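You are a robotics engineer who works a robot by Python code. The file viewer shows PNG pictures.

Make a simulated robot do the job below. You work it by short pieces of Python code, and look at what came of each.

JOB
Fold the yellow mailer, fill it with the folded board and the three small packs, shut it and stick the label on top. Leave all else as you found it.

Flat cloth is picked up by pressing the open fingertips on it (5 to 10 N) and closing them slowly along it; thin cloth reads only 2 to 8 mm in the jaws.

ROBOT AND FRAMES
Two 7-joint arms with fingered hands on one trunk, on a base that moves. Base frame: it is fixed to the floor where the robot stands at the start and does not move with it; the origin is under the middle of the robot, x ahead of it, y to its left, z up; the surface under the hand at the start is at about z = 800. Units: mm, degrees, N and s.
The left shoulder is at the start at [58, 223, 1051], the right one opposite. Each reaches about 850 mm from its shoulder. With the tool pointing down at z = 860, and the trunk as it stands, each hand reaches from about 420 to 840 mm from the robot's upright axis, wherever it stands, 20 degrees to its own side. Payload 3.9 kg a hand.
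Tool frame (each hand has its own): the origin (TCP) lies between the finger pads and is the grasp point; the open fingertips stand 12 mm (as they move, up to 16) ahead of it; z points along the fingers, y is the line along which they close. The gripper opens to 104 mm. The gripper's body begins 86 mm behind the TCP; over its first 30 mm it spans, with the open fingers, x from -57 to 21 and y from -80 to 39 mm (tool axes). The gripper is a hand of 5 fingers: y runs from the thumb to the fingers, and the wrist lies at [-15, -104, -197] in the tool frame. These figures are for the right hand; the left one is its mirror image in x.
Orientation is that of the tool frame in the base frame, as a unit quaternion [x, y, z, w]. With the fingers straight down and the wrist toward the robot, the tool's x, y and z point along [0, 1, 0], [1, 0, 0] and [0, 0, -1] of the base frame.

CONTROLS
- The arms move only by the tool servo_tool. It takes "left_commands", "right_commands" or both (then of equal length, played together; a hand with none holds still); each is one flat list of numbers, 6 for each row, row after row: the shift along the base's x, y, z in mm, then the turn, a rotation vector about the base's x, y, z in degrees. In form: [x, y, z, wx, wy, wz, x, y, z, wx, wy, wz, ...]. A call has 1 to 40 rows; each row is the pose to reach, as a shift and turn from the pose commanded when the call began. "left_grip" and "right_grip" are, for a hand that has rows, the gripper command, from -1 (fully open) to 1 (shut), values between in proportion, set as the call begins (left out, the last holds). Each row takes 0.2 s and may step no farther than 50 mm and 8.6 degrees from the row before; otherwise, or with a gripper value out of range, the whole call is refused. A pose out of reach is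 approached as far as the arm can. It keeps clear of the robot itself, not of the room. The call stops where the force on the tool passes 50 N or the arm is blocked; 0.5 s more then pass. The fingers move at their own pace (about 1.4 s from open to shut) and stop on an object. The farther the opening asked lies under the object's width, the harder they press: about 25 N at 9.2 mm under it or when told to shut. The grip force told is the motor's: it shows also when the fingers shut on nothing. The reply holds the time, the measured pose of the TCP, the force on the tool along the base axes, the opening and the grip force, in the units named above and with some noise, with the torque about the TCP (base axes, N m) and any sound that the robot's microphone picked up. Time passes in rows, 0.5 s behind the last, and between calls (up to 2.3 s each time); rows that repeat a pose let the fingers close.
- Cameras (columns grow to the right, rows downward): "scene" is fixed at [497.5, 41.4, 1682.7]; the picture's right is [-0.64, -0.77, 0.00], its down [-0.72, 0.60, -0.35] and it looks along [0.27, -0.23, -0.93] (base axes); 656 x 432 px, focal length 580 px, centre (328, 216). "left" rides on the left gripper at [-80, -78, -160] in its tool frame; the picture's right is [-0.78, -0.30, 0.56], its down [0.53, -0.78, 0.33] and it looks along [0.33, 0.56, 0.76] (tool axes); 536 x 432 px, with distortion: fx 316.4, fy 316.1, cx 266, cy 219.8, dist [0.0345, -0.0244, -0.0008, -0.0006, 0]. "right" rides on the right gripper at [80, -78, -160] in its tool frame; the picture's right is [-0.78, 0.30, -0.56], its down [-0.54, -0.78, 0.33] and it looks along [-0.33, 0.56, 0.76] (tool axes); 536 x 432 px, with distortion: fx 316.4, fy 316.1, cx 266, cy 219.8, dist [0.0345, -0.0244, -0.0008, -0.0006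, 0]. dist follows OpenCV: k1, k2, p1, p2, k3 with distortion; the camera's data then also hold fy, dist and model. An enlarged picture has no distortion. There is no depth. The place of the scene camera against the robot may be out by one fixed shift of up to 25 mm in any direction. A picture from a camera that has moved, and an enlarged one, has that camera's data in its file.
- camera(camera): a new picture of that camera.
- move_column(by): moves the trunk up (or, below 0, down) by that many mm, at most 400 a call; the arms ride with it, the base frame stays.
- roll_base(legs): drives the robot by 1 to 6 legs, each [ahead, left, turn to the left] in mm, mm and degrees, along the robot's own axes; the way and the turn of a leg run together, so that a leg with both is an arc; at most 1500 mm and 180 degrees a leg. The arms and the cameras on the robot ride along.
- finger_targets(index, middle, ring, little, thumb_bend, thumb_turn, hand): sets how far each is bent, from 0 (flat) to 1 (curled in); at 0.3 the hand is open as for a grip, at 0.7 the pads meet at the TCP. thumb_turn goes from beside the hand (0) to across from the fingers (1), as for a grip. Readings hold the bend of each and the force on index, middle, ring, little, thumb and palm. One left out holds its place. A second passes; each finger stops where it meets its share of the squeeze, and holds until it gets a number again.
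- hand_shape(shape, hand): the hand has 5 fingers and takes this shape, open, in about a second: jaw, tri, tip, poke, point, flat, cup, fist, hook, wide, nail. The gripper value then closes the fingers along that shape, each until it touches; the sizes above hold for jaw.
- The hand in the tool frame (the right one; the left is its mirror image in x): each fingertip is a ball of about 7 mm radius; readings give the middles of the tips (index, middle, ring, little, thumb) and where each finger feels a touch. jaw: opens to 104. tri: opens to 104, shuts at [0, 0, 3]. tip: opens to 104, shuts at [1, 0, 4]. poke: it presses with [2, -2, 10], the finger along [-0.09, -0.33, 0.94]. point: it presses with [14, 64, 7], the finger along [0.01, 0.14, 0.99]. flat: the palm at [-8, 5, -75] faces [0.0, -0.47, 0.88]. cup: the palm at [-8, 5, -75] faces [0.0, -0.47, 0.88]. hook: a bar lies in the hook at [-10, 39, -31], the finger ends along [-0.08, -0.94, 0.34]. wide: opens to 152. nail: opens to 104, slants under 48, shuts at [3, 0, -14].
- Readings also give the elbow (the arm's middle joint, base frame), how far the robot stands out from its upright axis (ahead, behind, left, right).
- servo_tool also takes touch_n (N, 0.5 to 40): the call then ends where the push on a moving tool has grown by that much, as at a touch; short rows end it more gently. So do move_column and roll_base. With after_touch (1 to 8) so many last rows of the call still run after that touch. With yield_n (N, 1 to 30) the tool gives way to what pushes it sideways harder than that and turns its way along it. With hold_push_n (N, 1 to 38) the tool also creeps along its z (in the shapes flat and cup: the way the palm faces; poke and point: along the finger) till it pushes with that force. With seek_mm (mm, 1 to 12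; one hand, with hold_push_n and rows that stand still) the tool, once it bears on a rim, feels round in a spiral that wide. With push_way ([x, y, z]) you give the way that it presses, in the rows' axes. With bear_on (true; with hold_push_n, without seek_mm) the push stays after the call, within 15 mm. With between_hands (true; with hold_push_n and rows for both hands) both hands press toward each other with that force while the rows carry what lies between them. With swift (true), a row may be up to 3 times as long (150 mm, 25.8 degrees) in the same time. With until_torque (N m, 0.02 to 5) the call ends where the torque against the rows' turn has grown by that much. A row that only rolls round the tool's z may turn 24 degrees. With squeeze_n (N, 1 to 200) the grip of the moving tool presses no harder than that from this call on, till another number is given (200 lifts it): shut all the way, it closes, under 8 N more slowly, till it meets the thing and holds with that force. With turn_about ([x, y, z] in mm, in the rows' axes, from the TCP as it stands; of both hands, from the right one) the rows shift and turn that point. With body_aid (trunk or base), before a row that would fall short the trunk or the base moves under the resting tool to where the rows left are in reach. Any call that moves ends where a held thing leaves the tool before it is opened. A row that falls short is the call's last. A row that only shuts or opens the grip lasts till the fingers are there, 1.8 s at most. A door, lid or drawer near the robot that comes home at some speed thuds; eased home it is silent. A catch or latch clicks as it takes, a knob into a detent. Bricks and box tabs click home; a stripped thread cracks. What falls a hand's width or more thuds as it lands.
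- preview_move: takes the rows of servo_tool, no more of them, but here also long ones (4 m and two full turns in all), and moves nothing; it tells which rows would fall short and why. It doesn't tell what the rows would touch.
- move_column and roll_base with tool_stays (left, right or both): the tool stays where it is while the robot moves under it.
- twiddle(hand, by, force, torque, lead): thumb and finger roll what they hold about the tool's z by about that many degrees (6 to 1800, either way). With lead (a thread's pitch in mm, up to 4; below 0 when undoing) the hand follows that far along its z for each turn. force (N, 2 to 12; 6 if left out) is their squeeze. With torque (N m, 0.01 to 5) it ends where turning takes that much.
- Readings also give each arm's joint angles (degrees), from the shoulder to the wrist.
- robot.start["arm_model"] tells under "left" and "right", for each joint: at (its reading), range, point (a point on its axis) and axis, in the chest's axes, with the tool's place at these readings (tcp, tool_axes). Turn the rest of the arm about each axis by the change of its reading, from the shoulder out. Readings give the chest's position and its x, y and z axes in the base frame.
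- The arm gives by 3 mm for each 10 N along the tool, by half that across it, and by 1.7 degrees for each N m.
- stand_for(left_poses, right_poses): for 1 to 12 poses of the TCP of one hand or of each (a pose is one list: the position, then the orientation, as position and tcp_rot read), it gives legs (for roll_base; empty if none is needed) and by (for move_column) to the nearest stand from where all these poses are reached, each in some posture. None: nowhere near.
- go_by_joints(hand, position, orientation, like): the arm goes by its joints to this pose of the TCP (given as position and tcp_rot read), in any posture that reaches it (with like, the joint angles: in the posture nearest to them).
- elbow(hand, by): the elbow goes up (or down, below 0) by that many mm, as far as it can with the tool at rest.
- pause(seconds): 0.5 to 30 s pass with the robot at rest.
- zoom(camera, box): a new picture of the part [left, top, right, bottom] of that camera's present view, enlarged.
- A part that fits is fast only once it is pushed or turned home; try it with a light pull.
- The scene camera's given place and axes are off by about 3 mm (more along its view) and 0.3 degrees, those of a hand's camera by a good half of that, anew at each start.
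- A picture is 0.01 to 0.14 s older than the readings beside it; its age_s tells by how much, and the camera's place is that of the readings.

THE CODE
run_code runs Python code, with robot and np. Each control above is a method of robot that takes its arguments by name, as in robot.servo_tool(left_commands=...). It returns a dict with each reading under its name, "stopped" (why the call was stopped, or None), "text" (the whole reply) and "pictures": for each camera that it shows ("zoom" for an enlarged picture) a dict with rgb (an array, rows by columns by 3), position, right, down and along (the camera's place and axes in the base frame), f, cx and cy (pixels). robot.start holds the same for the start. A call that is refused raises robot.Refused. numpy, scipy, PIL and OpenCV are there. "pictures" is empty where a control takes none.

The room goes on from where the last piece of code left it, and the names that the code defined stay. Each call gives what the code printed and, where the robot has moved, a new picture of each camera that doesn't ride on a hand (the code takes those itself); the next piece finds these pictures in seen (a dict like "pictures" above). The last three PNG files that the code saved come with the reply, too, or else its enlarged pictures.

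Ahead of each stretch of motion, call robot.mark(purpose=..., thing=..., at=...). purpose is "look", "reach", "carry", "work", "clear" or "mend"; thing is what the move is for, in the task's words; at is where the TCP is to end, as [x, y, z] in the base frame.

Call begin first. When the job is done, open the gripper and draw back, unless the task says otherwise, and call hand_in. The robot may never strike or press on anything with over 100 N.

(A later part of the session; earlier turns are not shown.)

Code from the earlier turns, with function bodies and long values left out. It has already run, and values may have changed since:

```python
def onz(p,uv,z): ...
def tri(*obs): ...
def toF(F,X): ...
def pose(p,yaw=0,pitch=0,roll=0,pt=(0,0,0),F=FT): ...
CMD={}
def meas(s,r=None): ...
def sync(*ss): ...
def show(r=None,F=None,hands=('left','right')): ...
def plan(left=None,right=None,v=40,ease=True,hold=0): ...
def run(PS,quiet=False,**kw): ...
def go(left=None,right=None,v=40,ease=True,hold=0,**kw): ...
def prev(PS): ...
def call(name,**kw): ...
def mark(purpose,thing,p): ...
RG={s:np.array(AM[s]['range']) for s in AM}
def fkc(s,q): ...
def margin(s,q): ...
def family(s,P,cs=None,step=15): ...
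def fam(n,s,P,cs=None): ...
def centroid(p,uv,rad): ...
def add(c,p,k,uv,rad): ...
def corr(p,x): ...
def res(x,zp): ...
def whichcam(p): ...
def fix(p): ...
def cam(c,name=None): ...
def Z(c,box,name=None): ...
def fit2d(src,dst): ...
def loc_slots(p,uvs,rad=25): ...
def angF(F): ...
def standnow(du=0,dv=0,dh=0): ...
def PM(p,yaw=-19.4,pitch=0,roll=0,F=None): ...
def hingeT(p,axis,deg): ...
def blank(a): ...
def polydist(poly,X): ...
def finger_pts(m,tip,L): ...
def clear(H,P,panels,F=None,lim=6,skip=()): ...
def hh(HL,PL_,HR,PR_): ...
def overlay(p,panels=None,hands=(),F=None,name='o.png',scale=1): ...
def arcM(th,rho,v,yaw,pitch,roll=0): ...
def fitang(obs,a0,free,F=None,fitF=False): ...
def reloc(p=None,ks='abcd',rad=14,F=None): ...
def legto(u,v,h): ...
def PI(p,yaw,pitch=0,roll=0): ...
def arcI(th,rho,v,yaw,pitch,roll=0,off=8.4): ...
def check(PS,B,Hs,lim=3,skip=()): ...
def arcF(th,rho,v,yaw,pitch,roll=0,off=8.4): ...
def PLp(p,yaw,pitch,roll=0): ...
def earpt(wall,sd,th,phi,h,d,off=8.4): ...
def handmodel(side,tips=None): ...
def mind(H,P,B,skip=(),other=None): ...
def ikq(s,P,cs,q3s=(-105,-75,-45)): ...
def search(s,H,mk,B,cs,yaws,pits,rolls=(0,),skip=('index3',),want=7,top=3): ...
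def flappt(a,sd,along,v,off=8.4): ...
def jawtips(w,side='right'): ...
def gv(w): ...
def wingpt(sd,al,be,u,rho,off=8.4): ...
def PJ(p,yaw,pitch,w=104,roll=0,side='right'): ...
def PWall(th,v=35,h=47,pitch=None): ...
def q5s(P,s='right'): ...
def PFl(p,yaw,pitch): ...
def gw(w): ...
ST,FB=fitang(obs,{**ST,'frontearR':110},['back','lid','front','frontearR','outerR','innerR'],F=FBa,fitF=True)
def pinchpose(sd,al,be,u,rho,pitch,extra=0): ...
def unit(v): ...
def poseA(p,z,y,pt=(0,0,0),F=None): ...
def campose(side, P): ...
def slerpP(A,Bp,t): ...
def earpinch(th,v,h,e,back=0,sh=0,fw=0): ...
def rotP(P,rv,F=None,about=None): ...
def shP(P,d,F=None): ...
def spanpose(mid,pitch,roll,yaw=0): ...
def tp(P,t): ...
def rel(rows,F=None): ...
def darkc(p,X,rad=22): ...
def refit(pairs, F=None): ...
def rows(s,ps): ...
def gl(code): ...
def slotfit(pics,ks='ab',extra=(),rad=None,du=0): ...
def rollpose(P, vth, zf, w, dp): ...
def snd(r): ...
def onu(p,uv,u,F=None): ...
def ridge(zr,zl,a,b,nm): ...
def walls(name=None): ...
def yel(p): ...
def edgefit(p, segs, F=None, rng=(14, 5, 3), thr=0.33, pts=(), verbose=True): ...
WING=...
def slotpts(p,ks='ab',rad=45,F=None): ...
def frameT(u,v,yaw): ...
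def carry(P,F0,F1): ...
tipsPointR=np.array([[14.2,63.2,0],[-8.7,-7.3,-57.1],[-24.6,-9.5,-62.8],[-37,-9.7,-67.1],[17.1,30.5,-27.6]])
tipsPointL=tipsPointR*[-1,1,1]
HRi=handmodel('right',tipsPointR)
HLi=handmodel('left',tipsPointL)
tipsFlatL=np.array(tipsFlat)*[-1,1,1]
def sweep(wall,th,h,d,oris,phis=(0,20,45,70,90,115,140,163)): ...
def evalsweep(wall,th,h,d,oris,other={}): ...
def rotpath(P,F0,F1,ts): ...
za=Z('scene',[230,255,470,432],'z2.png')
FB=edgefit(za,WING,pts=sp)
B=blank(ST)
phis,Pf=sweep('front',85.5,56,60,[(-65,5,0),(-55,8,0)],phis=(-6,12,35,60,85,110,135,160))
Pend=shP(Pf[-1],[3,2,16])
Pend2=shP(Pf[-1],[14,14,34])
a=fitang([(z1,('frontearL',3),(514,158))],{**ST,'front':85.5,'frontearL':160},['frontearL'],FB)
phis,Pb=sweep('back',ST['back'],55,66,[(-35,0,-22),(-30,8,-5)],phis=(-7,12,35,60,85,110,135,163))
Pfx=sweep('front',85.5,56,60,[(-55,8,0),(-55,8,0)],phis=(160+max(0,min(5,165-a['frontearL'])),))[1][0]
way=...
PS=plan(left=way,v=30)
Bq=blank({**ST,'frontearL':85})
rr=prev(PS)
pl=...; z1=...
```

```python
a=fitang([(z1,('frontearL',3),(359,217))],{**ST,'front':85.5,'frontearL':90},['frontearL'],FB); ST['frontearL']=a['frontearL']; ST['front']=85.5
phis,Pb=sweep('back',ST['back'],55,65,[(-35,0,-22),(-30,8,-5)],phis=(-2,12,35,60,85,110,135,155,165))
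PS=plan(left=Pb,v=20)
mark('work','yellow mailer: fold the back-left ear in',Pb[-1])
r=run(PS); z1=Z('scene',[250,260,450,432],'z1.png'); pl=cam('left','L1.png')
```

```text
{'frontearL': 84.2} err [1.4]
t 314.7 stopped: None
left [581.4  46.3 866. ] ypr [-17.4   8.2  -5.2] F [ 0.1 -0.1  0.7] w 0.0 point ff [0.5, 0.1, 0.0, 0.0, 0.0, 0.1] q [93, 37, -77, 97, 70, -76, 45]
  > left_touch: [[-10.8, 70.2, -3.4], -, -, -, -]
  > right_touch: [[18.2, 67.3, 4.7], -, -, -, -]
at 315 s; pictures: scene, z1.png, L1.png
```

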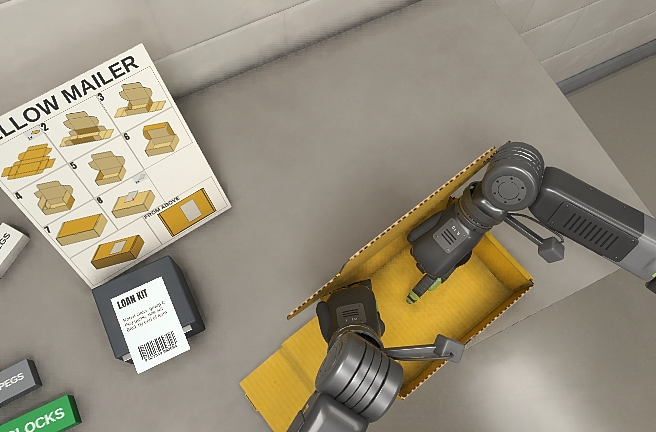

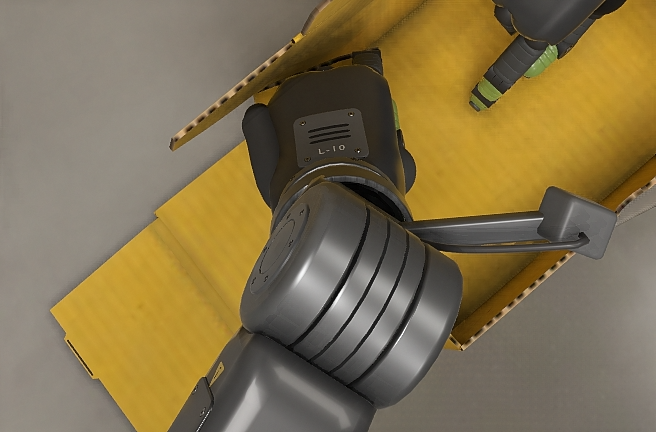

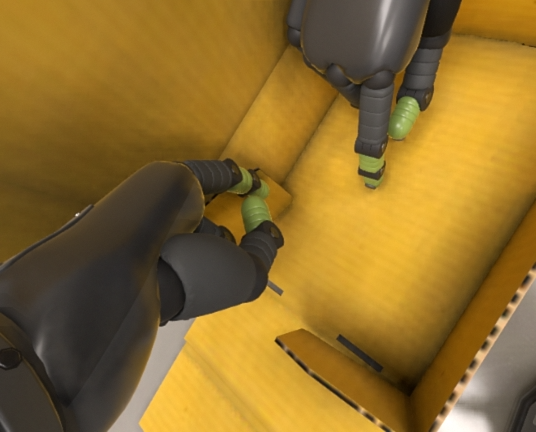

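```python
cs=standnow()
tFm=tipsFlatL[1]
for yaw,pit,rol in ((-60,-28,0),(-50,-25,0),(-45,-22,0),(-60,-22,0),(-50,-25,-10),(-50,-25,10),(-35,-25,0)):
    P=pose([-57,268,787],yaw,pit,rol,pt=tFm,F=FB); f=family('left',P,cs)
    print(yaw,pit,rol,[(int(x[1][2]),int(x[1][3]),int(x[1][4]),int(x[1][5]),int(x[1][6])) for x in f if x[1][4]>0][:7])
print(f[0]); print(RG)
print([wingpt('L',al,0,-57,55,13).round() for al in (0,30,60,90)],[wingpt('L',90,be,-20,52,9).round() for be in (0,30,60,90,120)])
```

```text
-60 -28 0 []
-50 -25 0 []
-45 -22 0 []
-60 -22 0 [(-135, 118, 159, -14, -97), (-120, 118, 163, -14, -101), (-105, 118, 166, -14, -103), (-90, 118, 169, -14, -106), (-75, 118, 172, -13, -109), (-60, 118, 175, -13, -111), (-45, 118, 180, -13, -116)]
-50 -25 -10 []
-50 -25 10 []
-35 -25 0 []
(9, [94, 89, -135, 135, -40, -32, 108], [92, 494, 1032])
{'left': array([[ -66.,  170.],
       [ -23.,  147.],
       [-147.,  147.],
       [   2.,  144.],
       [-164.,  164.],
       [-115.,  115.],
       [-172.,  172.]]), 'right': array([[ -66.,  170.],
       [ -23.,  147.],
       [-147.,  147.],
       [   2.,  144.],
       [-164.,  164.],
       [-115.,  115.],
       [-172.,  172.]])}
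[array([-57., 267., 788.]), array([-57., 255., 860.]), array([-57., 208., 916.]), array([-57., 140., 941.])] [array([-20., 136., 938.]), array([-20., 107., 936.]), array([-20.,  83., 919.]), array([-20.,  70., 893.]), array([-20.,  71., 865.])]
at 315 s; pictures: none, as the robot has not moved
```

```python
tJ=lambda w: jawtips(w,'left')[1]
def wingpath(y0,p0,r0=0,y9=-80,p9=-24):
    L=[]
    L.append(pose([-85,310,800],y0,p0,r0,pt=tFm,F=FB))
    L.append(pose([-57,268,786],y0,p0,r0,pt=tFm,F=FB))
    for al in (15,30,45,60):
        t=al/90; L.append(pose(wingpt('L',al,0,-57+32*t,55,12-2*t),y0+(y9-y0)*t,p0+(p9-p0)*t,r0*(1-t),pt=tFm,F=FB))
    L.append(pose(wingpt('L',90,0,-25,52,10),y9,p9,0,pt=tJ(104),F=FB))
    L.append(pose(wingpt('L',90,50,-22,52,10),-86,-22,0,pt=tJ(104),F=FB))
    L.append(pose(wingpt('L',90,100,-20,55,10),-90,-19,0,pt=tJ(55),F=FB))
    L.append(pose([-15,124,832],-90,0,0,F=FB))
    return L
back=sweep('back',ST['back'],55,65,[(-35,0,-22),(-30,8,-5)],phis=(135,100,78))[1]
back=[(pose(earpt('back','L',ST['back'],ph,h,65),-32-k,6-k,-5,pt=tipsPointL[0],F=FB)) for ph,h,k in ((135,55,0),(105,55,2),(82,58,4))]
out1=pose([-15,215,880],-45,-8,-3,pt=tipsPointL[0],F=FB)
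for y0,p0,r0 in ((-60,-20,0),(-55,-18,0),(-70,-20,0),(-60,-22,8),(-60,-22,-8)):
    W=wingpath(y0,p0,r0)
    PS=plan(left=back+[out1,shP(W[0],[0,0,30])]+W,v=75)
    n=len(PS['left']); idx=np.unique(np.linspace(0,n-1,min(n,40)).round().astype(int))
    t=robot.preview_move(left_commands=rows('left',[PS['left'][i] for i in idx]))['text'].split('\n')[0]; print(y0,p0,r0,n,t)
```

```text
-60 -20 0 18 every row is in reach
-55 -18 0 18 every row is in reach
-70 -20 0 21 every row is in reach
-60 -22 8 18 every row is in reach
-60 -22 -8 18 every row is in reach
at 315 s; pictures: scene
```

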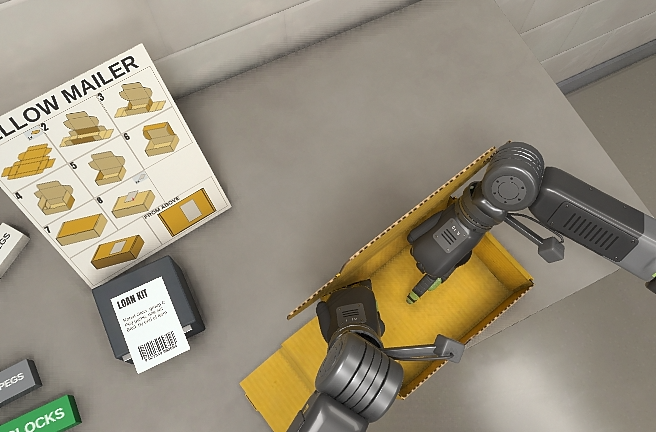

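```python
tipsFJ=tipsFlatL.copy(); tipsFJ[4]=[0,-60,2]; HLf=handmodel('left',tipsFJ)
W=wingpath(-62,-22,0)
Bw=blank({**ST,'backearL':88})
hov=pose([-82,312,792],-62,-22,0,pt=tFm,F=FB)
print(clear(HLf,hov,Bw,lim=15),clear(HLf,W[1],Bw,lim=12))
PS=plan(left=back+[out1,pose([-70,300,850],-58,-18,0,pt=tFm,F=FB),hov],v=38)
for Q in PS['left']:
    c=clear(HLi,Q,Bw,lim=5,skip=('index3','index2'))
    if c: print(tp(Q,tipsPointL[0]).round(),c)
mark('reach','yellow mailer: left side wing, under its corner',W[1])
r=run(PS)
r=call('hand_shape',shape='jaw',hand='left')
r=call('finger_targets',index=0,middle=0,ring=0,little=0,hand='left')
P=CMD['right']; ta=P[1]@tipsPointR[0]
r=call('servo_tool',right_commands=rel([[0,0,0,0,s,0] for s in (0.8,2.4,3.5)]),turn_about=[float(x) for x in ta],hold_push_n=12,push_way=[0,0,-1],bear_on=True); sync('right'); show()
za=Z('scene',[230,255,470,432],'z2.png'); sp=slotpts(za,rad=45); FB=edgefit(za,WING,pts=sp)
pl=cam('left','L1.png'); print(r['left_fingertips'])
```

```text
{} {'index2-innerL': 7, 'index3-innerL': 7, 'little3-table': 4, 'middle1-innerL': 10, 'middle2-innerL': -6, 'middle3-innerL': -4, 'ring2-innerL': 4, 'ring3-innerL': 4, 'ring3-table': 5}
t 318.5 stopped: None
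left [375.1 285.9 729.6] ypr [-49.2 -22.   -0.3] F [-0.6 -0.6  0.3] w 0.0 point ff [0.0, 0.0, 0.0, 0.1, 0.0, 0.0] q [94, 100, -120, 115, 160, -25, -101]
  > right_touch: [[18.2, 66.9, 4.5], -, -, -, -]
t 323.0 stopped: None
left [377.6 284.5 730.4] ypr [-49.1 -22.   -0.2] F [-0.3  0.1  0.8] w 117.5 fingers ff [0.0, 0.0, 0.1, 0.1, 0.0, 0.0] q [94, 100, -120, 115, 160, -25, -101]
right [ 627.5 -107.4  811.7] ypr [102.2   3.6   1.7] F [ 1.7 -1.  10.2] w 0.0 point ff [11.0, 0.1, 0.1, 0.0, 0.0, 0.1] q [91, 12, -75, 43, 107, -84, -73]
  > right_touch: [[11.7, 67.9, 5.1], -, -, -, -]
edgefit n 57 med 0.38 T [592.8 -61.4   0. ] 13.4
[[-10.0, 71.4, -3.8], [10.2, 105.3, -17.8], [32.0, 96.5, -24.2], [52.7, 76.8, -36.8], [-0.3, -60.3, 1.5]]
at 323 s; pictures: scene, z2.png, L1.png
```

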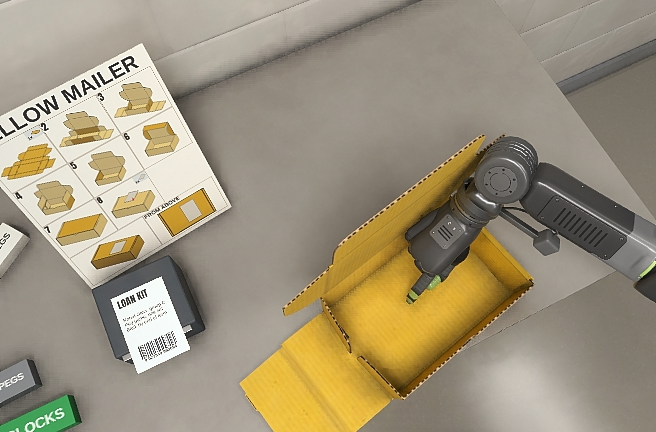

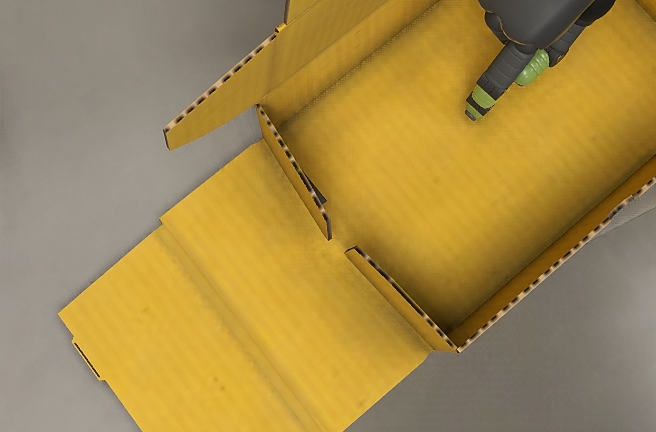

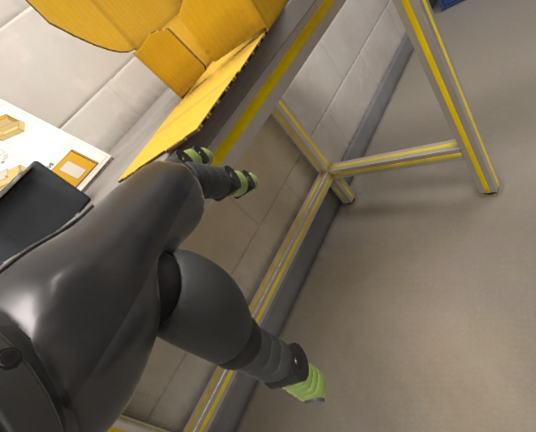

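```python
FB=edgefit(za,WING+[((82,140,802),(82,200,802),(1,0,0))])
a=fitang([(za,('backearL',3),(331,237)),(za,('frontearL',3),(357,248)),(za,('dustL',2),(166,131))],{**ST,'backearL':95,'lid':2},['backearL','frontearL','lid'],FB); ST.update(a)
tFm=np.array([10.5,106,-19.5]); tipsFJ=np.array(r['left_fingertips']); tipsFJ[0]=tipsFlatL[0]; HLf=handmodel('left',tipsFJ)
def wl(al,u,off,yaw,pit,pt,be=0,rho=55): return pose(wingpt('L',al,be,u,rho,off),yaw,pit,0,pt=pt,F=FB)
L=[pose([-79,300,779],-62,-22,0,pt=tFm,F=FB),wl(0,-63,23,-62,-22,tFm),wl(10,-62,18,-63,-22,tFm),wl(25,-56,13,-66,-22,tFm),wl(42,-48,11,-70,-22,tFm),wl(60,-40,10,-74,-23,tFm)]
for Q,al in zip(L,(0,0,10,25,42,60)): print(al,clear(HLf,Q,blank({**ST,'outerL':al}),lim=9))
PS=plan(left=L,v=20); rr=prev(PS)
if 'every row' in rr['text']:
    mark('work','yellow mailer: raise the left side wing',L[-1])
    r=run(PS); za=Z('scene',[230,255,470,432],'z2.png'); pl=cam('left','L1.png')
```

```text
edgefit n 51 med 0.18 T [592.4 -61.3   0. ] 13.3
{'backearL': 80.6, 'frontearL': 84.9, 'lid': 6.2} err [7.5 2.8 1. ]
0 {}
0 {'middle2-innerL': 3, 'middle3-innerL': 7, 'ring2-innerL': 7, 'ring3-innerL': 7}
10 {'middle2-innerL': 3, 'middle3-innerL': 4, 'ring2-innerL': 9, 'ring3-innerL': 8}
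25 {'index2-innerL': 6, 'index3-innerL': 5, 'middle2-innerL': 4, 'middle3-innerL': 4}
42 {'index2-innerL': 7, 'index3-innerL': 4, 'middle2-innerL': 7, 'middle3-innerL': 4}
60 {'index3-innerL': 5, 'middle3-innerL': 3}
16 rows: every row is in reach
left fingertips at the last pose, as now bent (base frame): [[498.0, 23.0, 890.0], [525.0, 4.0, 917.0], [542.0, 19.0, 918.0], [556.0, 48.0, 922.0], [475.0, 141.0, 834.0]]
t 326.8 stopped: None
left [455.2 203.5 857.4] ypr [-60.5 -22.9   0. ] F [-0.7  1.3 -0.6] w 118.0 fingers ff [0.1, 1.0, 0.0, 0.1, 0.0, 0.1] q [98, 87, -97, 116, 134, -36, -59]
  > left_touch: [-, [7.8, 113.7, -18.7], -, -, -]
  > right_touch: [[11.2, 67.6, 6.0], -, -, -, -]
at 327 s; pictures: scene, z2.png, L1.png
```

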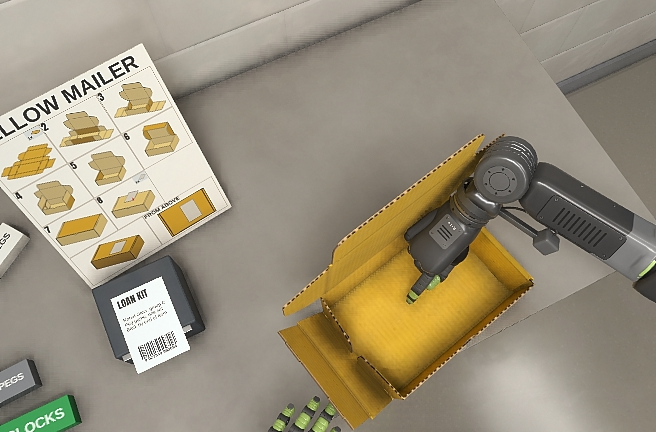

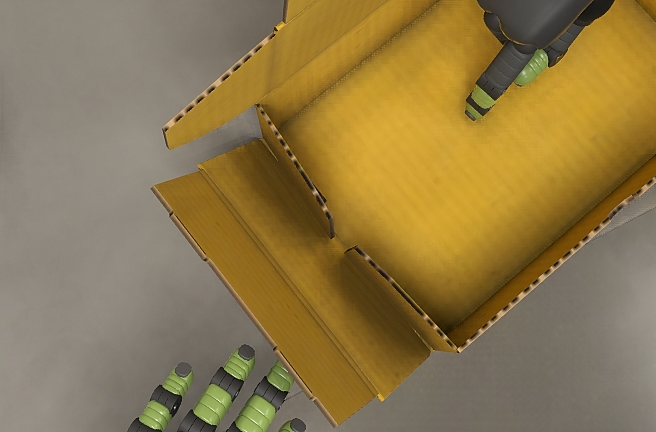

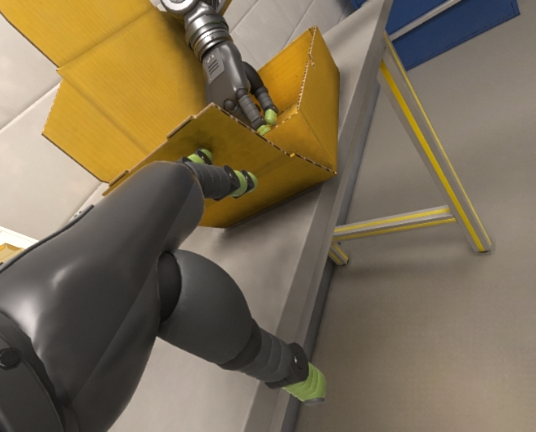

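```python
a=fitang([(za,('backearL',3),(329,214)),(za,('dustL',2),(165,131)),(za,('dustL',3),(170,148)),(za,('dustL',1),(277,31)),(za,('innerL',2),(152,188)),(za,('innerL',3),(334,425))],{**ST,'backearL':90,'lid':2,'outerL':58},['backearL','lid','outerL'],FB,fitF=False); ST.update(a); B=blank(ST)
print(B['dustL'].round(1).tolist(), B['innerL'].round(1).tolist())
overlay(za,B,[],name='o.png',scale=2)
```

```text
{'backearL': 84.9, 'lid': 6.0, 'outerL': 61.3} err [3.8 0.7 1.4 1.1 2.3 0.7]
[[85.3, 116.7, 881.3], [78.0, 116.7, 1031.6], [79.2, 185.0, 1007.1], [82.0, 185.0, 949.2], [83.6, 166.0, 916.2], [84.5, 151.0, 898.3], [84.9, 139.0, 888.3], [85.2, 127.0, 883.3]] [[-78.5, 167.8, 876.0], [78.5, 167.8, 876.0], [75.5, 203.8, 941.8], [-75.5, 203.8, 941.8]]
at 327 s; pictures: o.png
```

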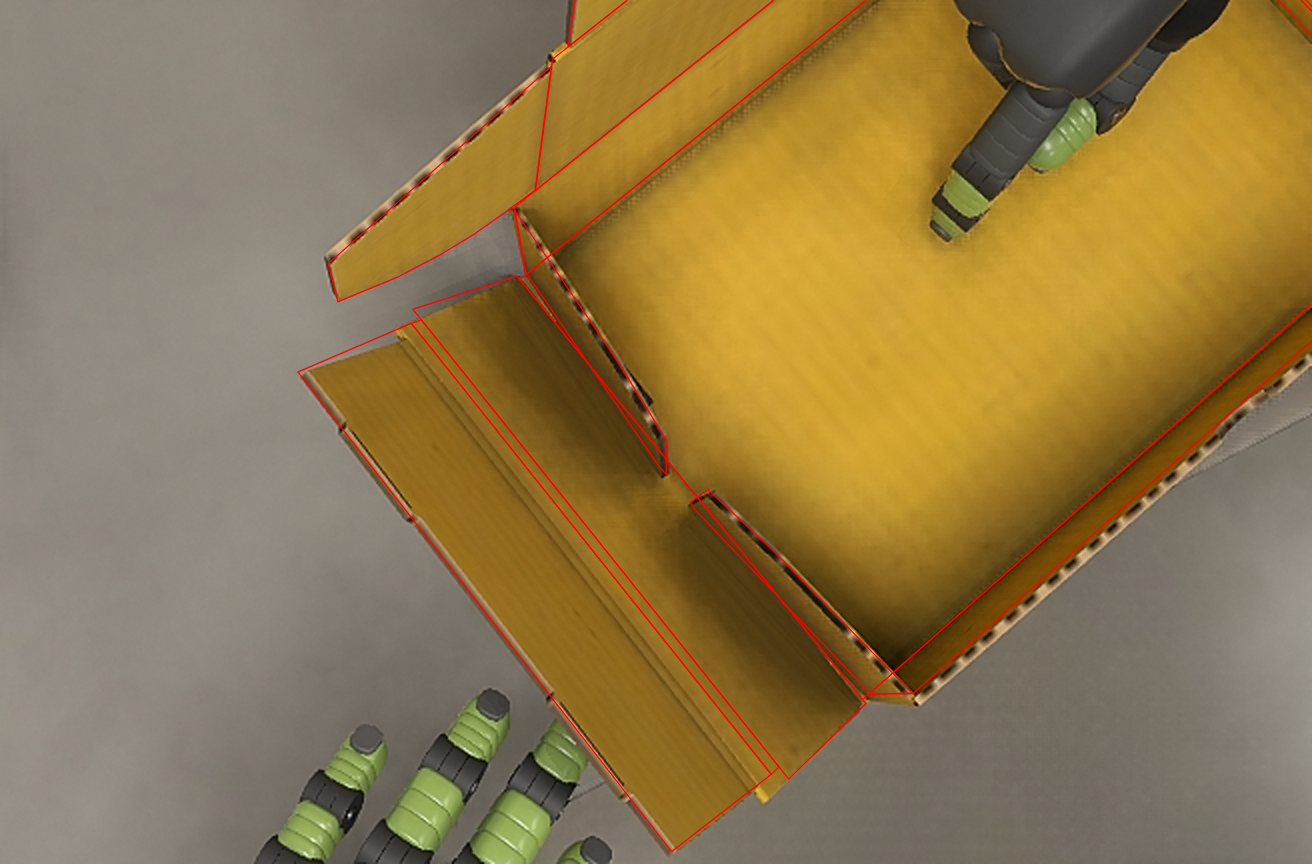

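```python
def wp(al,ga,be,u,rho,off,sg=1):
    a=np.radians(al); g=np.radians(al+ga); b=np.radians(al+be)
    q=np.array([127,801.4])+78*np.array([np.cos(a),np.sin(a)])+7*np.array([np.cos(g),np.sin(g)])+rho*np.array([np.cos(b),np.sin(b)])+off*np.array([np.sin(b),-np.cos(b)])
    return np.array([u,sg*q[0],q[1]])
def wq(al,ga,be,u,rho,off,yaw,pit,pt): return pose(wp(al,ga,be,u,rho,off),yaw,pit,0,pt=pt,F=FB)
L1=[wq(75,0,0,-32,40,10,-80,-22,tFm),wq(90,0,0,-24,21,10,-85,-21,tFm)]
L2=[wq(90,g*0.85,g,-23,21,9.5,-86,-19,tFm) for g in (20,40,62)]
for Q,(al,be) in zip(L1+L2,((75,0),(90,0),(90,20),(90,40),(90,62))): print(tp(Q,tFm).round(),tp(Q,tipsFJ[4]).round(),clear(HLf,Q,blank({**ST,'outerL':al,'innerL':be,'backearL':90,'frontearL':90}),lim=6),hh(HLf,Q,HRi,CMD['right']))
r=go(left=L1,v=16)
r=go(left=L2,v=5,touch_n=13); show(hands=('right',))
za=Z('scene',[280,270,440,420],'z2.png'); pl=cam('left','L1.png')
```

```text
[-32. 169. 920.] [-68. 311. 838.] {'middle3-innerL': 2} (165, 'middle3', 'index1')
[-24. 137. 907.] [-48. 283. 828.] {'middle3-innerL': 2} (130, 'middle3', 'index1')
[-23. 127. 909.] [-44. 276. 835.] {'middle3-innerL': 0} (121, 'middle3', 'index1')
[-23. 117. 907.] [-44. 266. 833.] {'middle3-innerL': -1} (112, 'middle3', 'index1')
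[-23. 107. 902.] [-44. 257. 828.] {'index3-innerL': 5, 'middle3-innerL': -3, 'ring3-innerL': 6} (101, 'middle3', 'index1')
t 328.5 stopped: None
left [501.1 151.2 851.9] ypr [-71.5 -21.   -0.1] F [-0.3  0.  -0.1] w 118.4 fingers ff [0.1, 1.0, 0.1, 0.0, 0.1, 0.0] q [100, 70, -100, 104, 139, -41, -65]
  > left_touch: [-, [4.8, 117.6, -23.6], -, -, -]
  > right_touch: [[11.5, 67.7, 5.3], -, -, -, -]
t 331.0 stopped: None
left [510.6 126.3 852.8] ypr [-72.5 -20.5   0.2] F [-0.6  8.   5.8] w 120.1 fingers ff [6.4, 3.2, 0.1, 0.0, 0.0, 0.1] q [102, 66, -102, 104, 138, -39, -62]
  > left_touch: [[-13.6, 82.1, -3.2], [14.1, 110.2, -16.5], -, -, -]
  > right_touch: [[10.9, 66.8, 4.6], -, -, -, -]
t 331.0 stopped: None
right [ 626.9 -107.3  810.8] ypr [102.3   3.5   1.4] F [ 1.3 -2.5 12.8] w 96.3 point ff [12.3, 0.1, 0.1, 0.0, 0.1, 0.1] q [91, 12, -75, 43, 107, -84, -73]
  > left_touch: [[-13.6, 82.1, -3.2], [14.1, 110.2, -16.5], -, -, -]
  > right_touch: [[10.9, 66.8, 4.6], -, -, -, -]
at 331 s; pictures: scene, z2.png, L1.png
```

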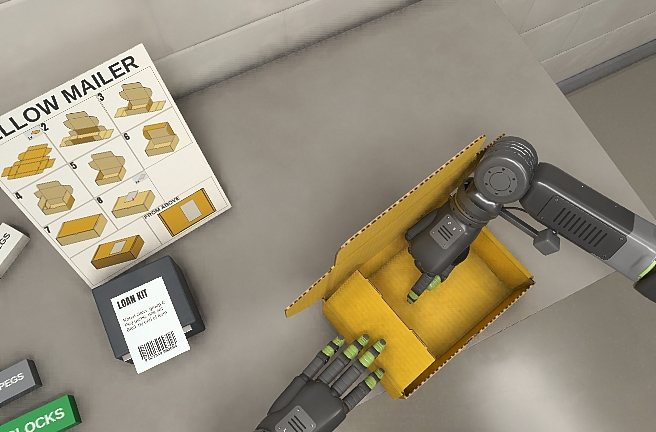

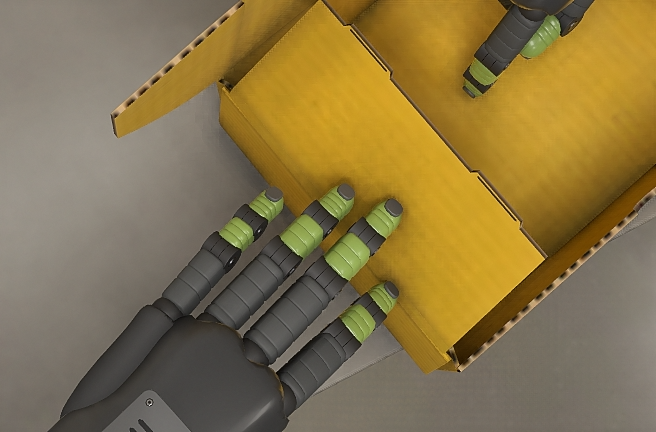

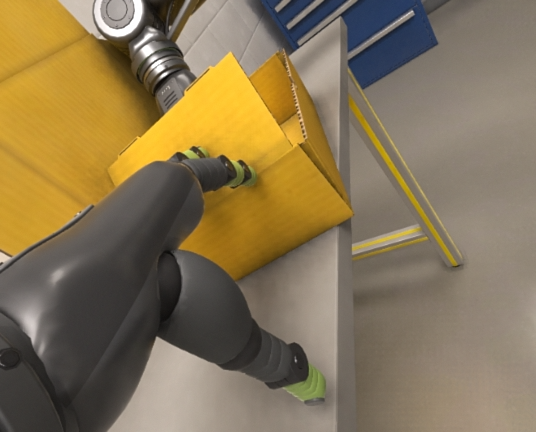

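```python
zl=Z('left',[270,110,340,166],'z3.png'); zs=Z('scene',[375,375,420,405],'z1.png'); zs3=Z('scene',[322,285,367,315],'z2.png')
print(r['left_fingertips'],r['left_bend']); PL=meas('left'); tl=np.array(r['left_fingertips']); print([tp(PL,t).round(1) for t in tl])
```

```text
[[-9.9, 75.0, -4.6], [14.8, 108.5, -21.0], [32.0, 96.5, -24.2], [52.7, 76.8, -36.8], [-0.3, -60.3, 1.5]] [0.18, 0.0, 0.01, 0.0, 0.32, 1.0]
[array([-41.3, 132.2, 883.4]), array([-14.9, 108.5, 910.5]), array([  1.4, 122.1, 909.4]), array([ 20.3, 146.4, 914.3]), array([-40.9, 257.2, 830.3])]
at 331 s; pictures: z3.png, z1.png, z2.png
```

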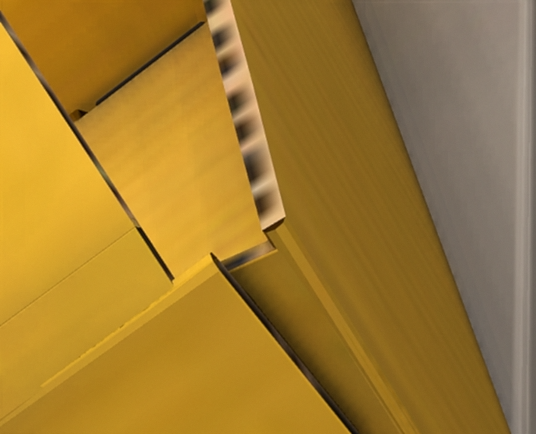

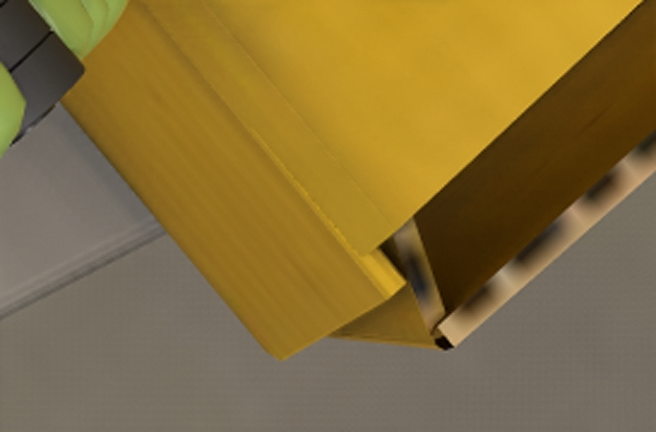

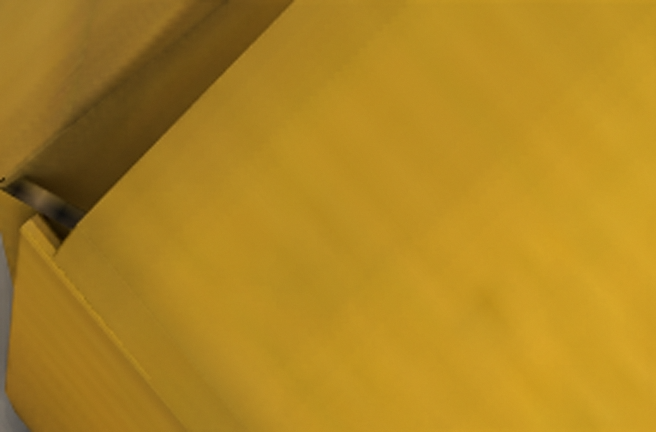

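```python
for nm,a_,b_ in (('root',(173,281),(366,255)),('ridge',(136,227),(398,230)),('outer top',(213,256),(400,287)),('front top',(283,222),(452,345)),('ear root',(276,249),(432,334))): ridge(zl,zs,a_,b_,nm)
print('ear edge',toF(FB,onz(zs,np.array([402,225.]),877)).round(1),toF(FB,onz(zs,np.array([437,325.]),877)).round(1))
print('back ear',toF(FB,onz(zs3,np.array([12,186.]),877)).round(1),toF(FB,onz(zs3,np.array([75,218.]),877)).round(1),'outer',toF(FB,onz(zs3,np.array([25,222.]),880)).round(1))
print('base corner',toF(FB,onz(zs,np.array([280,358.]),801)).round(1))
X=tri((za,(545,259)),(pl,(231,52))); print('free corner',toF(FB,X[0]).round(1),X[1])
```

```text
root [-80.3 124.  881.1] [0.8, 0.8]
ridge [-80.3 121.  886. ] [0.9, 0.9]
outer top [-84.4 123.4 880.5] [0.8, 0.8]
front top [-91.1 122.9 879. ] [0.9, 0.9]
ear root [-89.3 123.5 877.5] [0.9, 0.9]
ear edge [-81.3 118.9 877. ] [-89.9 122.3 877. ]
back ear [ 83.6 122.7 877. ] [ 77.2 119.9 877. ] outer [ 79.5 124.4 880. ]
base corner [-84.7 126.3 801. ]
free corner [-77.2  72.5 943.3] [1.0, 1.0]
at 331 s; pictures: none, as the robot has not moved
```

```python
FB=refit([((-82,127.5),(-84.7,126.3)),((82,124),(79.8,123.6)),((0,-127),(-0.5,-127.3))])
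sync('left'); tFm=tl[1]
M1=wq(89,32,42,-20,52,10,-87,-19,tFm)
M1a=shP(slerpP(CMD['left'],M1,0.3),[0,6,3])
M2=wq(89,55,68,-18,52,10,-89,-19,tJ(104))
print(tp(CMD['left'],tFm).round(),tp(M1,tFm).round(),tp(M1,tl[0]).round(),tp(M2,tJ(104)).round(),tp(M2,jawtips(104,'left')[4]).round())
mark('work','yellow mailer: roll the left inner wall over',M2)
r=go(left=[M1a,M1],v=10,quiet=True)
r=go(left=[M2],v=14,left_grip=-1,squeeze_n=7.9,hold=1)
PL=meas('left'); tl=np.array(r['left_fingertips']); print([tp(PL,t).round(1) for t in tl],r['left_bend'])
zs=Z('scene',[375,375,420,405],'z1.png'); zs3=Z('scene',[322,285,367,315],'z2.png'); pl=cam('left','L1.png')
```

```text
refit d [-1.5 -0.6] 0.4 res 0.3 T [591.1 -62.3   0. ] 13.7
[-13. 109. 911.] [-20.  98. 931.] [-46. 123. 905.] [-18.  79. 913.] [-31. 192. 876.]
t 334.8 stopped: None
left [528.6  58.2 894.5] ypr [-75.4 -17.6  -0.3] F [-1.7 -0.4  2.2] w 102.9 jaw ff [0.0, 1.9, 0.1, 0.0, 0.1, 0.1] q [108, 54, -102, 101, 133, -40, -49]
  > left_touch: [-, [8.1, 66.7, 10.5], -, -, -]
  > right_touch: [[10.5, 67.5, 4.8], -, -, -, -]
[array([-37.8,  75.7, 908. ]), array([-19.6,  70.7, 910.3]), array([ -3.1,  75.8, 912. ]), array([ 12.1,  83.8, 929.3]), array([-32.5, 188. , 875. ])] [0.31, 0.28, 0.3, 0.3, 0.3, 0.97]
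at 335 s; pictures: scene, z1.png, z2.png, L1.png
```

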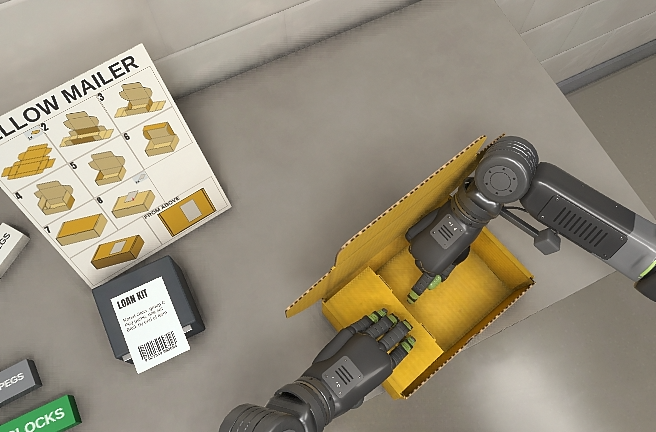

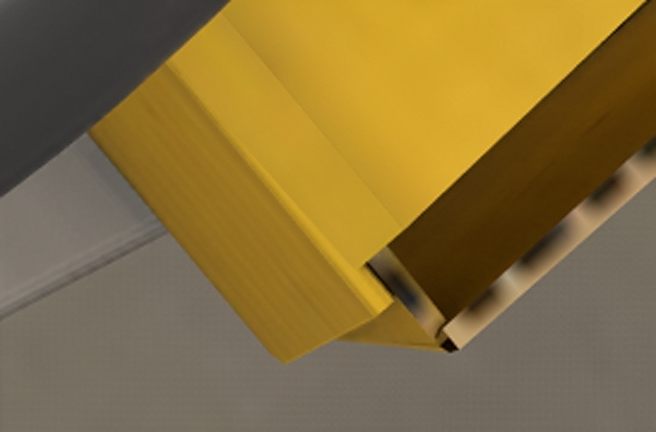

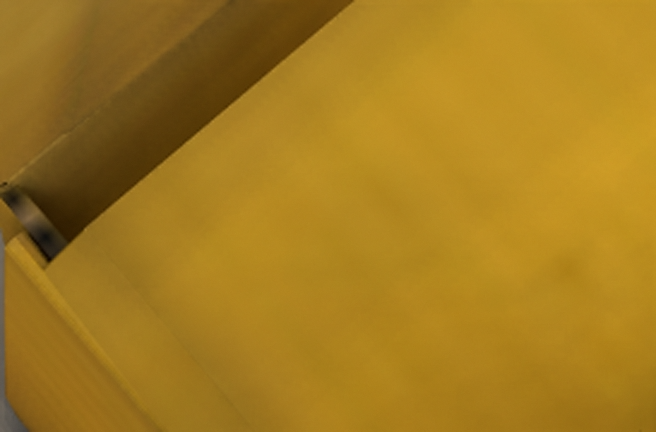

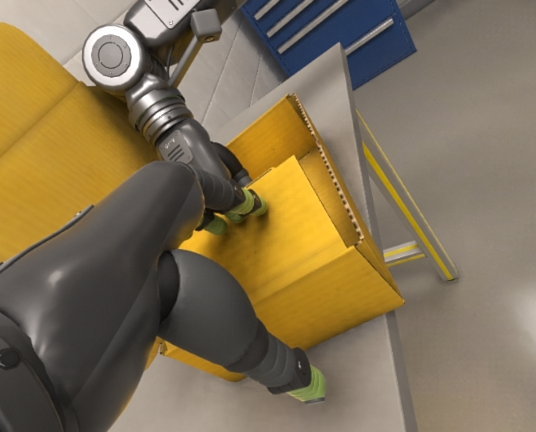

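```python
sync('left')
M3=wq(89,68,84,-18,54,10.5,-90,-19,tJ(58)); M4=wq(89,75,120,-18,57,9.5,-90,-19,tJ(58))
for Q in (M3,M4):
    th=tp(Q,jawtips(58,'left')[4]); print(tp(Q,tJ(58)).round(1),th.round(1))
M3=shP(M3,[0,137.5-tp(M3,jawtips(58,'left')[4])[1],0]); M4=shP(M4,[0,137-tp(M4,jawtips(58,'left')[4])[1],0])
PS=plan(left=[M3],v=12); print(len(PS['left']))
r=run(PS,left_grip=gv(58),squeeze_n=10,quiet=True)
r=go(left=[M4],v=6,touch_n=10)
PL=meas('left'); tl=np.array(r['left_fingertips']); print([tp(PL,t).round(1) for t in tl])
zs=Z('scene',[375,375,420,405],'z1.png'); zr=Z('right',[160,60,420,270],'z2.png'); pl=cam('left','L1.png')
```

```text
[-18.   69.6 899.1] [-29.  139.1 876.8]
[-18.   67.2 862. ] [-29.  136.7 839.6]
4
t 338.8 stopped: None
left [537.4  33.5 854.2] ypr [-76.4 -18.9  -0.1] F [-0.8  0.   3.9] w 57.4 jaw ff [1.0, 1.5, 0.1, 0.0, 0.0, 0.0] q [103, 50, -102, 98, 133, -36, -53]
  > left_touch: [[-6.2, 32.0, 7.7], [13.1, 33.4, 10.3], -, -, -]
  > right_touch: [[10.9, 68.1, 4.7], -, -, -, -]
[array([-35.5,  70.9, 861.8]), array([-18.2,  70.9, 862.2]), array([ -1.6,  70. , 866.7]), array([ 12.8,  73. , 878.1]), array([-29.9, 139.2, 839.3])]
at 339 s; pictures: scene, z1.png, z2.png, L1.png
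```

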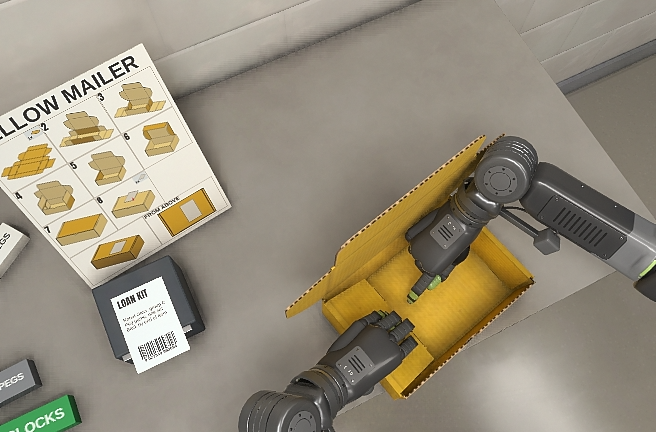

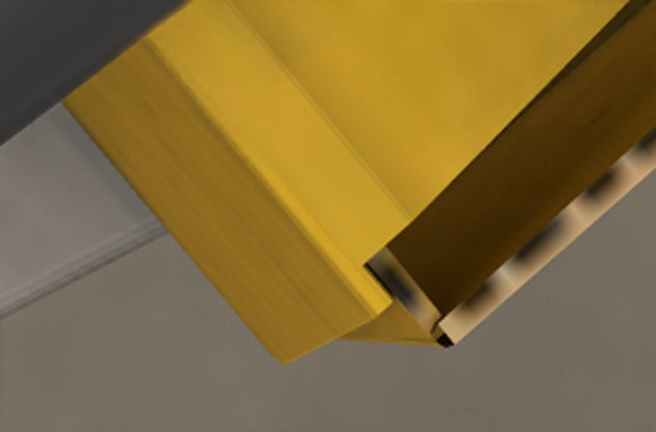

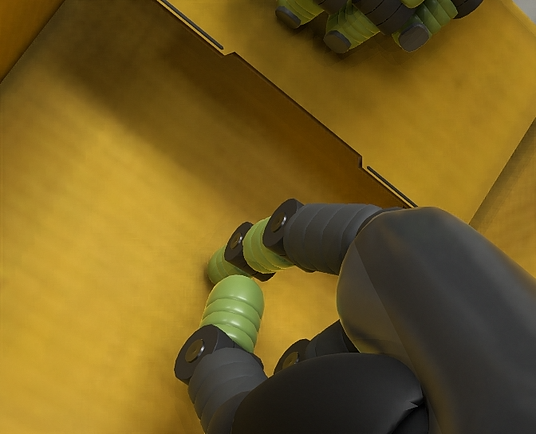

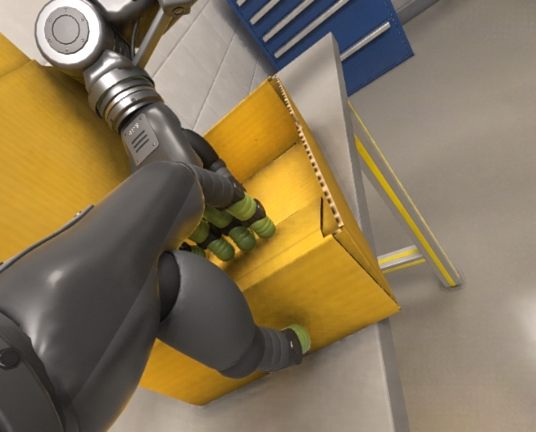

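```python
def rollposeL(P,vth,zf,w,dp):
    Q=rotP(P,[dp,0,0]); t=jawtips(w,'left'); th=tp(Q,t[4]); ix=tp(Q,t[1])
    Q=shP(Q,[0,vth-th[1],zf-ix[2]]); print('w',w,'middle',tp(Q,t[1]).round(1),'thumb',tp(Q,t[4]).round(1)); return Q
QA=rollposeL(CMD['left'],137,839,36,9); QB=rollposeL(QA,136.5,828,12,9)
r=go(left=[QA,QB],v=3.2,hold=2,left_grip=1,squeeze_n=7.5); snd(r)
PL=meas('left'); tl=np.array(r['left_fingertips']); print([tp(PL,t).round(1) for t in tl])
zs=Z('scene',[375,375,420,405],'z1.png'); zr=Z('right',[160,60,420,270],'z2.png'); pl=cam('left','L1.png')
```

```text
w 36 middle [-18.   86.5 839. ] thumb [-29.  137.  831.6]
w 12 middle [-18.  109.5 828. ] thumb [-29.  136.5 829. ]
t 342.1 stopped: None
left [533.6  51.2 833.3] ypr [-76.6  -1.    0.1] F [ 0.9 -2.   2.9] w 26.3 jaw ff [4.2, 1.7, 0.1, 0.1, 3.1, 0.1] q [114, 43, -114, 97, 122, -42, -39]
  > left_mean force: [0.12, -2.32, 3.71]
  > left_touch: [[-5.7, 16.4, 5.4], [11.1, 15.8, 5.3], -, -, [-0.6, -7.9, 1.6]]
  > right_mean force: [0.39, -1.83, 10.65]
  > right_touch: [[11.3, 69.5, 4.3], -, -, -, -]
SOUND: []
[array([-35.7, 104.4, 829.4]), array([-17.5, 102.3, 829.4]), array([ -1.2,  99.4, 834.4]), array([ 13.6, 105.4, 846.4]), array([-30.5, 137.7, 831.3])]
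at 342 s; pictures: scene, z1.png, z2.png, L1.png
```

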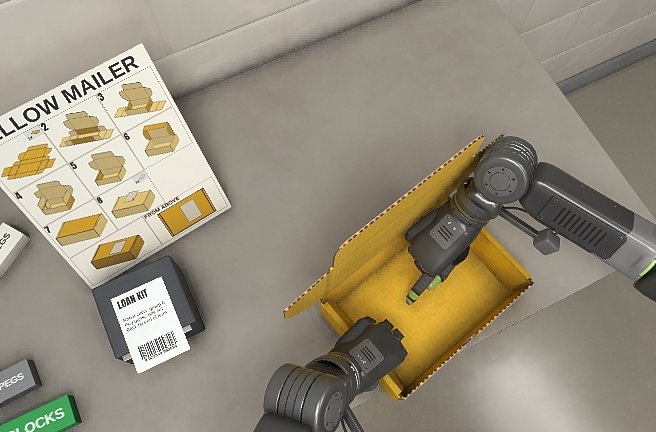

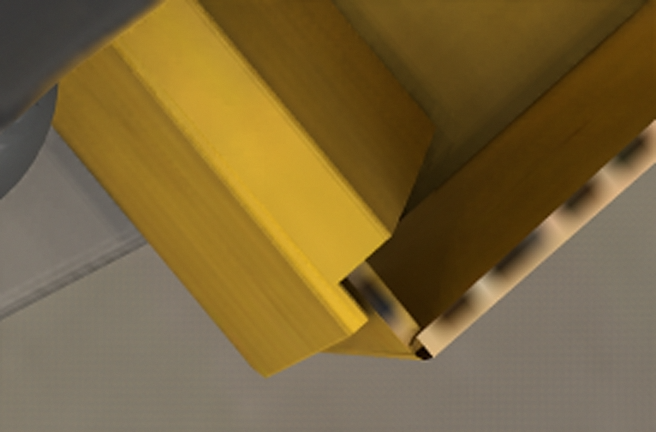

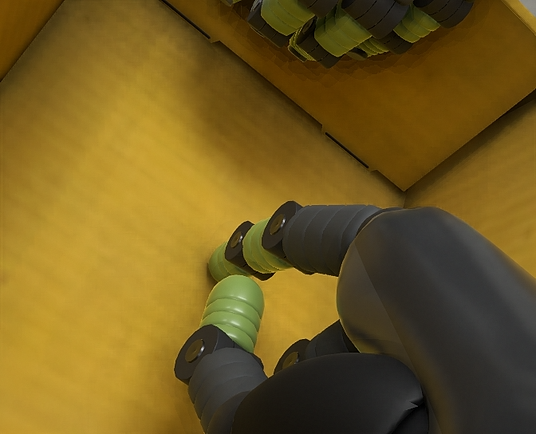

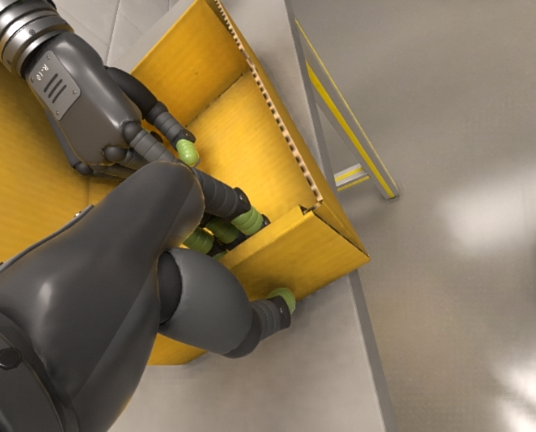

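```python
r=go(left=[shP(CMD['left'],[0,0.5,3])],v=2,hold=4,left_grip=1,squeeze_n=25); snd(r)
PL=meas('left'); tl=np.array(r['left_fingertips']); print([tp(PL,t).round(1) for t in tl])
zs=Z('scene',[375,375,420,405],'z1.png'); zr=Z('right',[220,40,400,185],'z2.png'); pl=cam('left','L1.png')
```

```text
t 343.8 stopped: None
left [533.1  57.2 831. ] ypr [-76.6  -0.6  -0.1] F [-0.2  2.1  0.7] w 14.5 jaw ff [9.5, 4.0, 0.0, 0.4, 16.7, 0.1] q [114, 43, -114, 97, 122, -43, -39]
  > left_mean force: [-0.02, 2.16, -0.01]
  > left_touch: [[-5.5, 7.7, 1.5], [10.7, 8.3, 1.9], -, -, [-0.4, -2.0, 1.3]]
  > right_mean force: [0.05, -1.44, 11.91]
  > right_touch: [[10.5, 67.8, 4.7], -, -, -, -]
SOUND: []
[array([-34. , 117.2, 829.8]), array([-17.2, 116.4, 828.8]), array([ -1.3, 114.6, 831.8]), array([ 13.6, 116.6, 843.7]), array([-29.2, 136.4, 831.7])]
at 344 s; pictures: scene, z1.png, z2.png, L1.png
```

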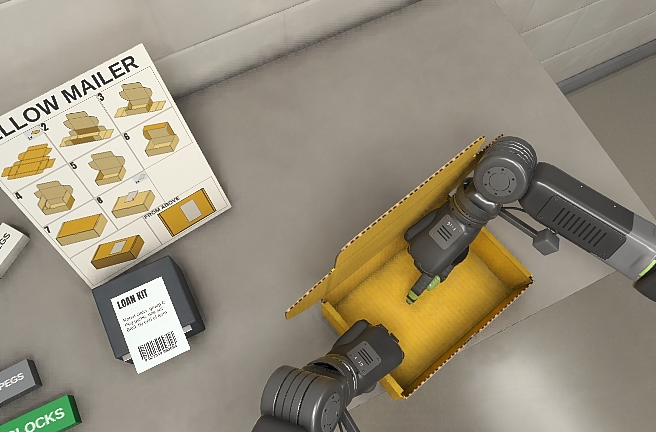

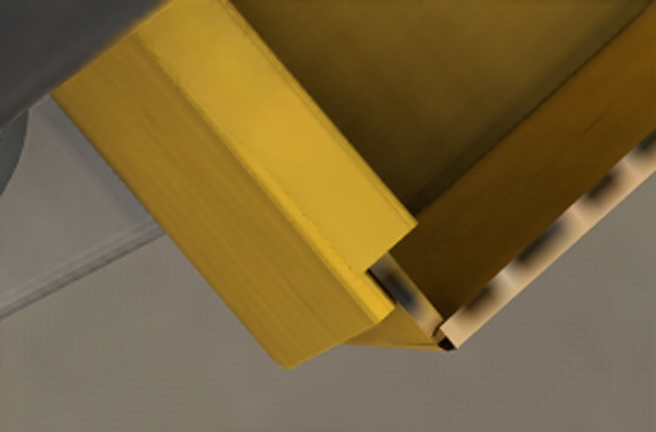

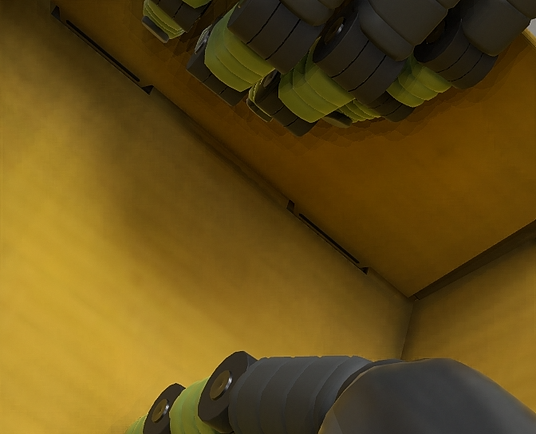

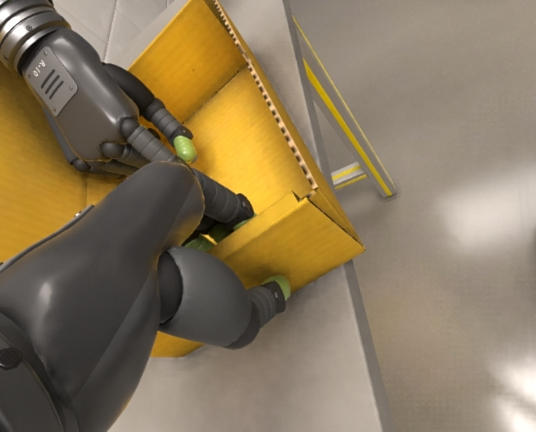

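```python
r=go(left=[shP(CMD['left'],[0,-0.8,-8])],v=2,hold=2,left_grip=1,squeeze_n=9); snd(r)
PL=meas('left'); tl=np.array(r['left_fingertips']); print([tp(PL,t).round(1) for t in tl])
zs=Z('scene',[375,375,420,405],'z1.png'); zr=Z('right',[220,40,400,185],'z2.png'); zl=Z('left',[265,165,345,230],'z3.png')
```

```text
t 345.6 stopped: None
left [532.5  54.3 829. ] ypr [-76.6  -0.9   0.1] F [-1.   4.4  6.3] w 12.8 jaw ff [1.8, 0.6, 0.3, 0.1, 6.9, 0.0] q [113, 42, -114, 96, 122, -42, -39]
  > left_mean force: [-0.01, 3.97, 6.05]
  > left_touch: [[-5.5, 6.2, 2.6], [11.6, 6.4, 1.2], -, -, [0.0, -2.5, 1.6]]
  > right_mean force: [1.13, -1.1, 12.62]
  > right_touch: [[11.0, 68.5, 4.8], -, -, -, -]
SOUND: []
[array([-35.2, 114.6, 826.2]), array([-18.6, 114.3, 826.8]), array([ -2.1, 115.4, 829. ]), array([ 12.4, 114. , 842. ]), array([-29.5, 135.9, 826.5])]
at 346 s; pictures: scene, z1.png, z2.png, z3.png
```

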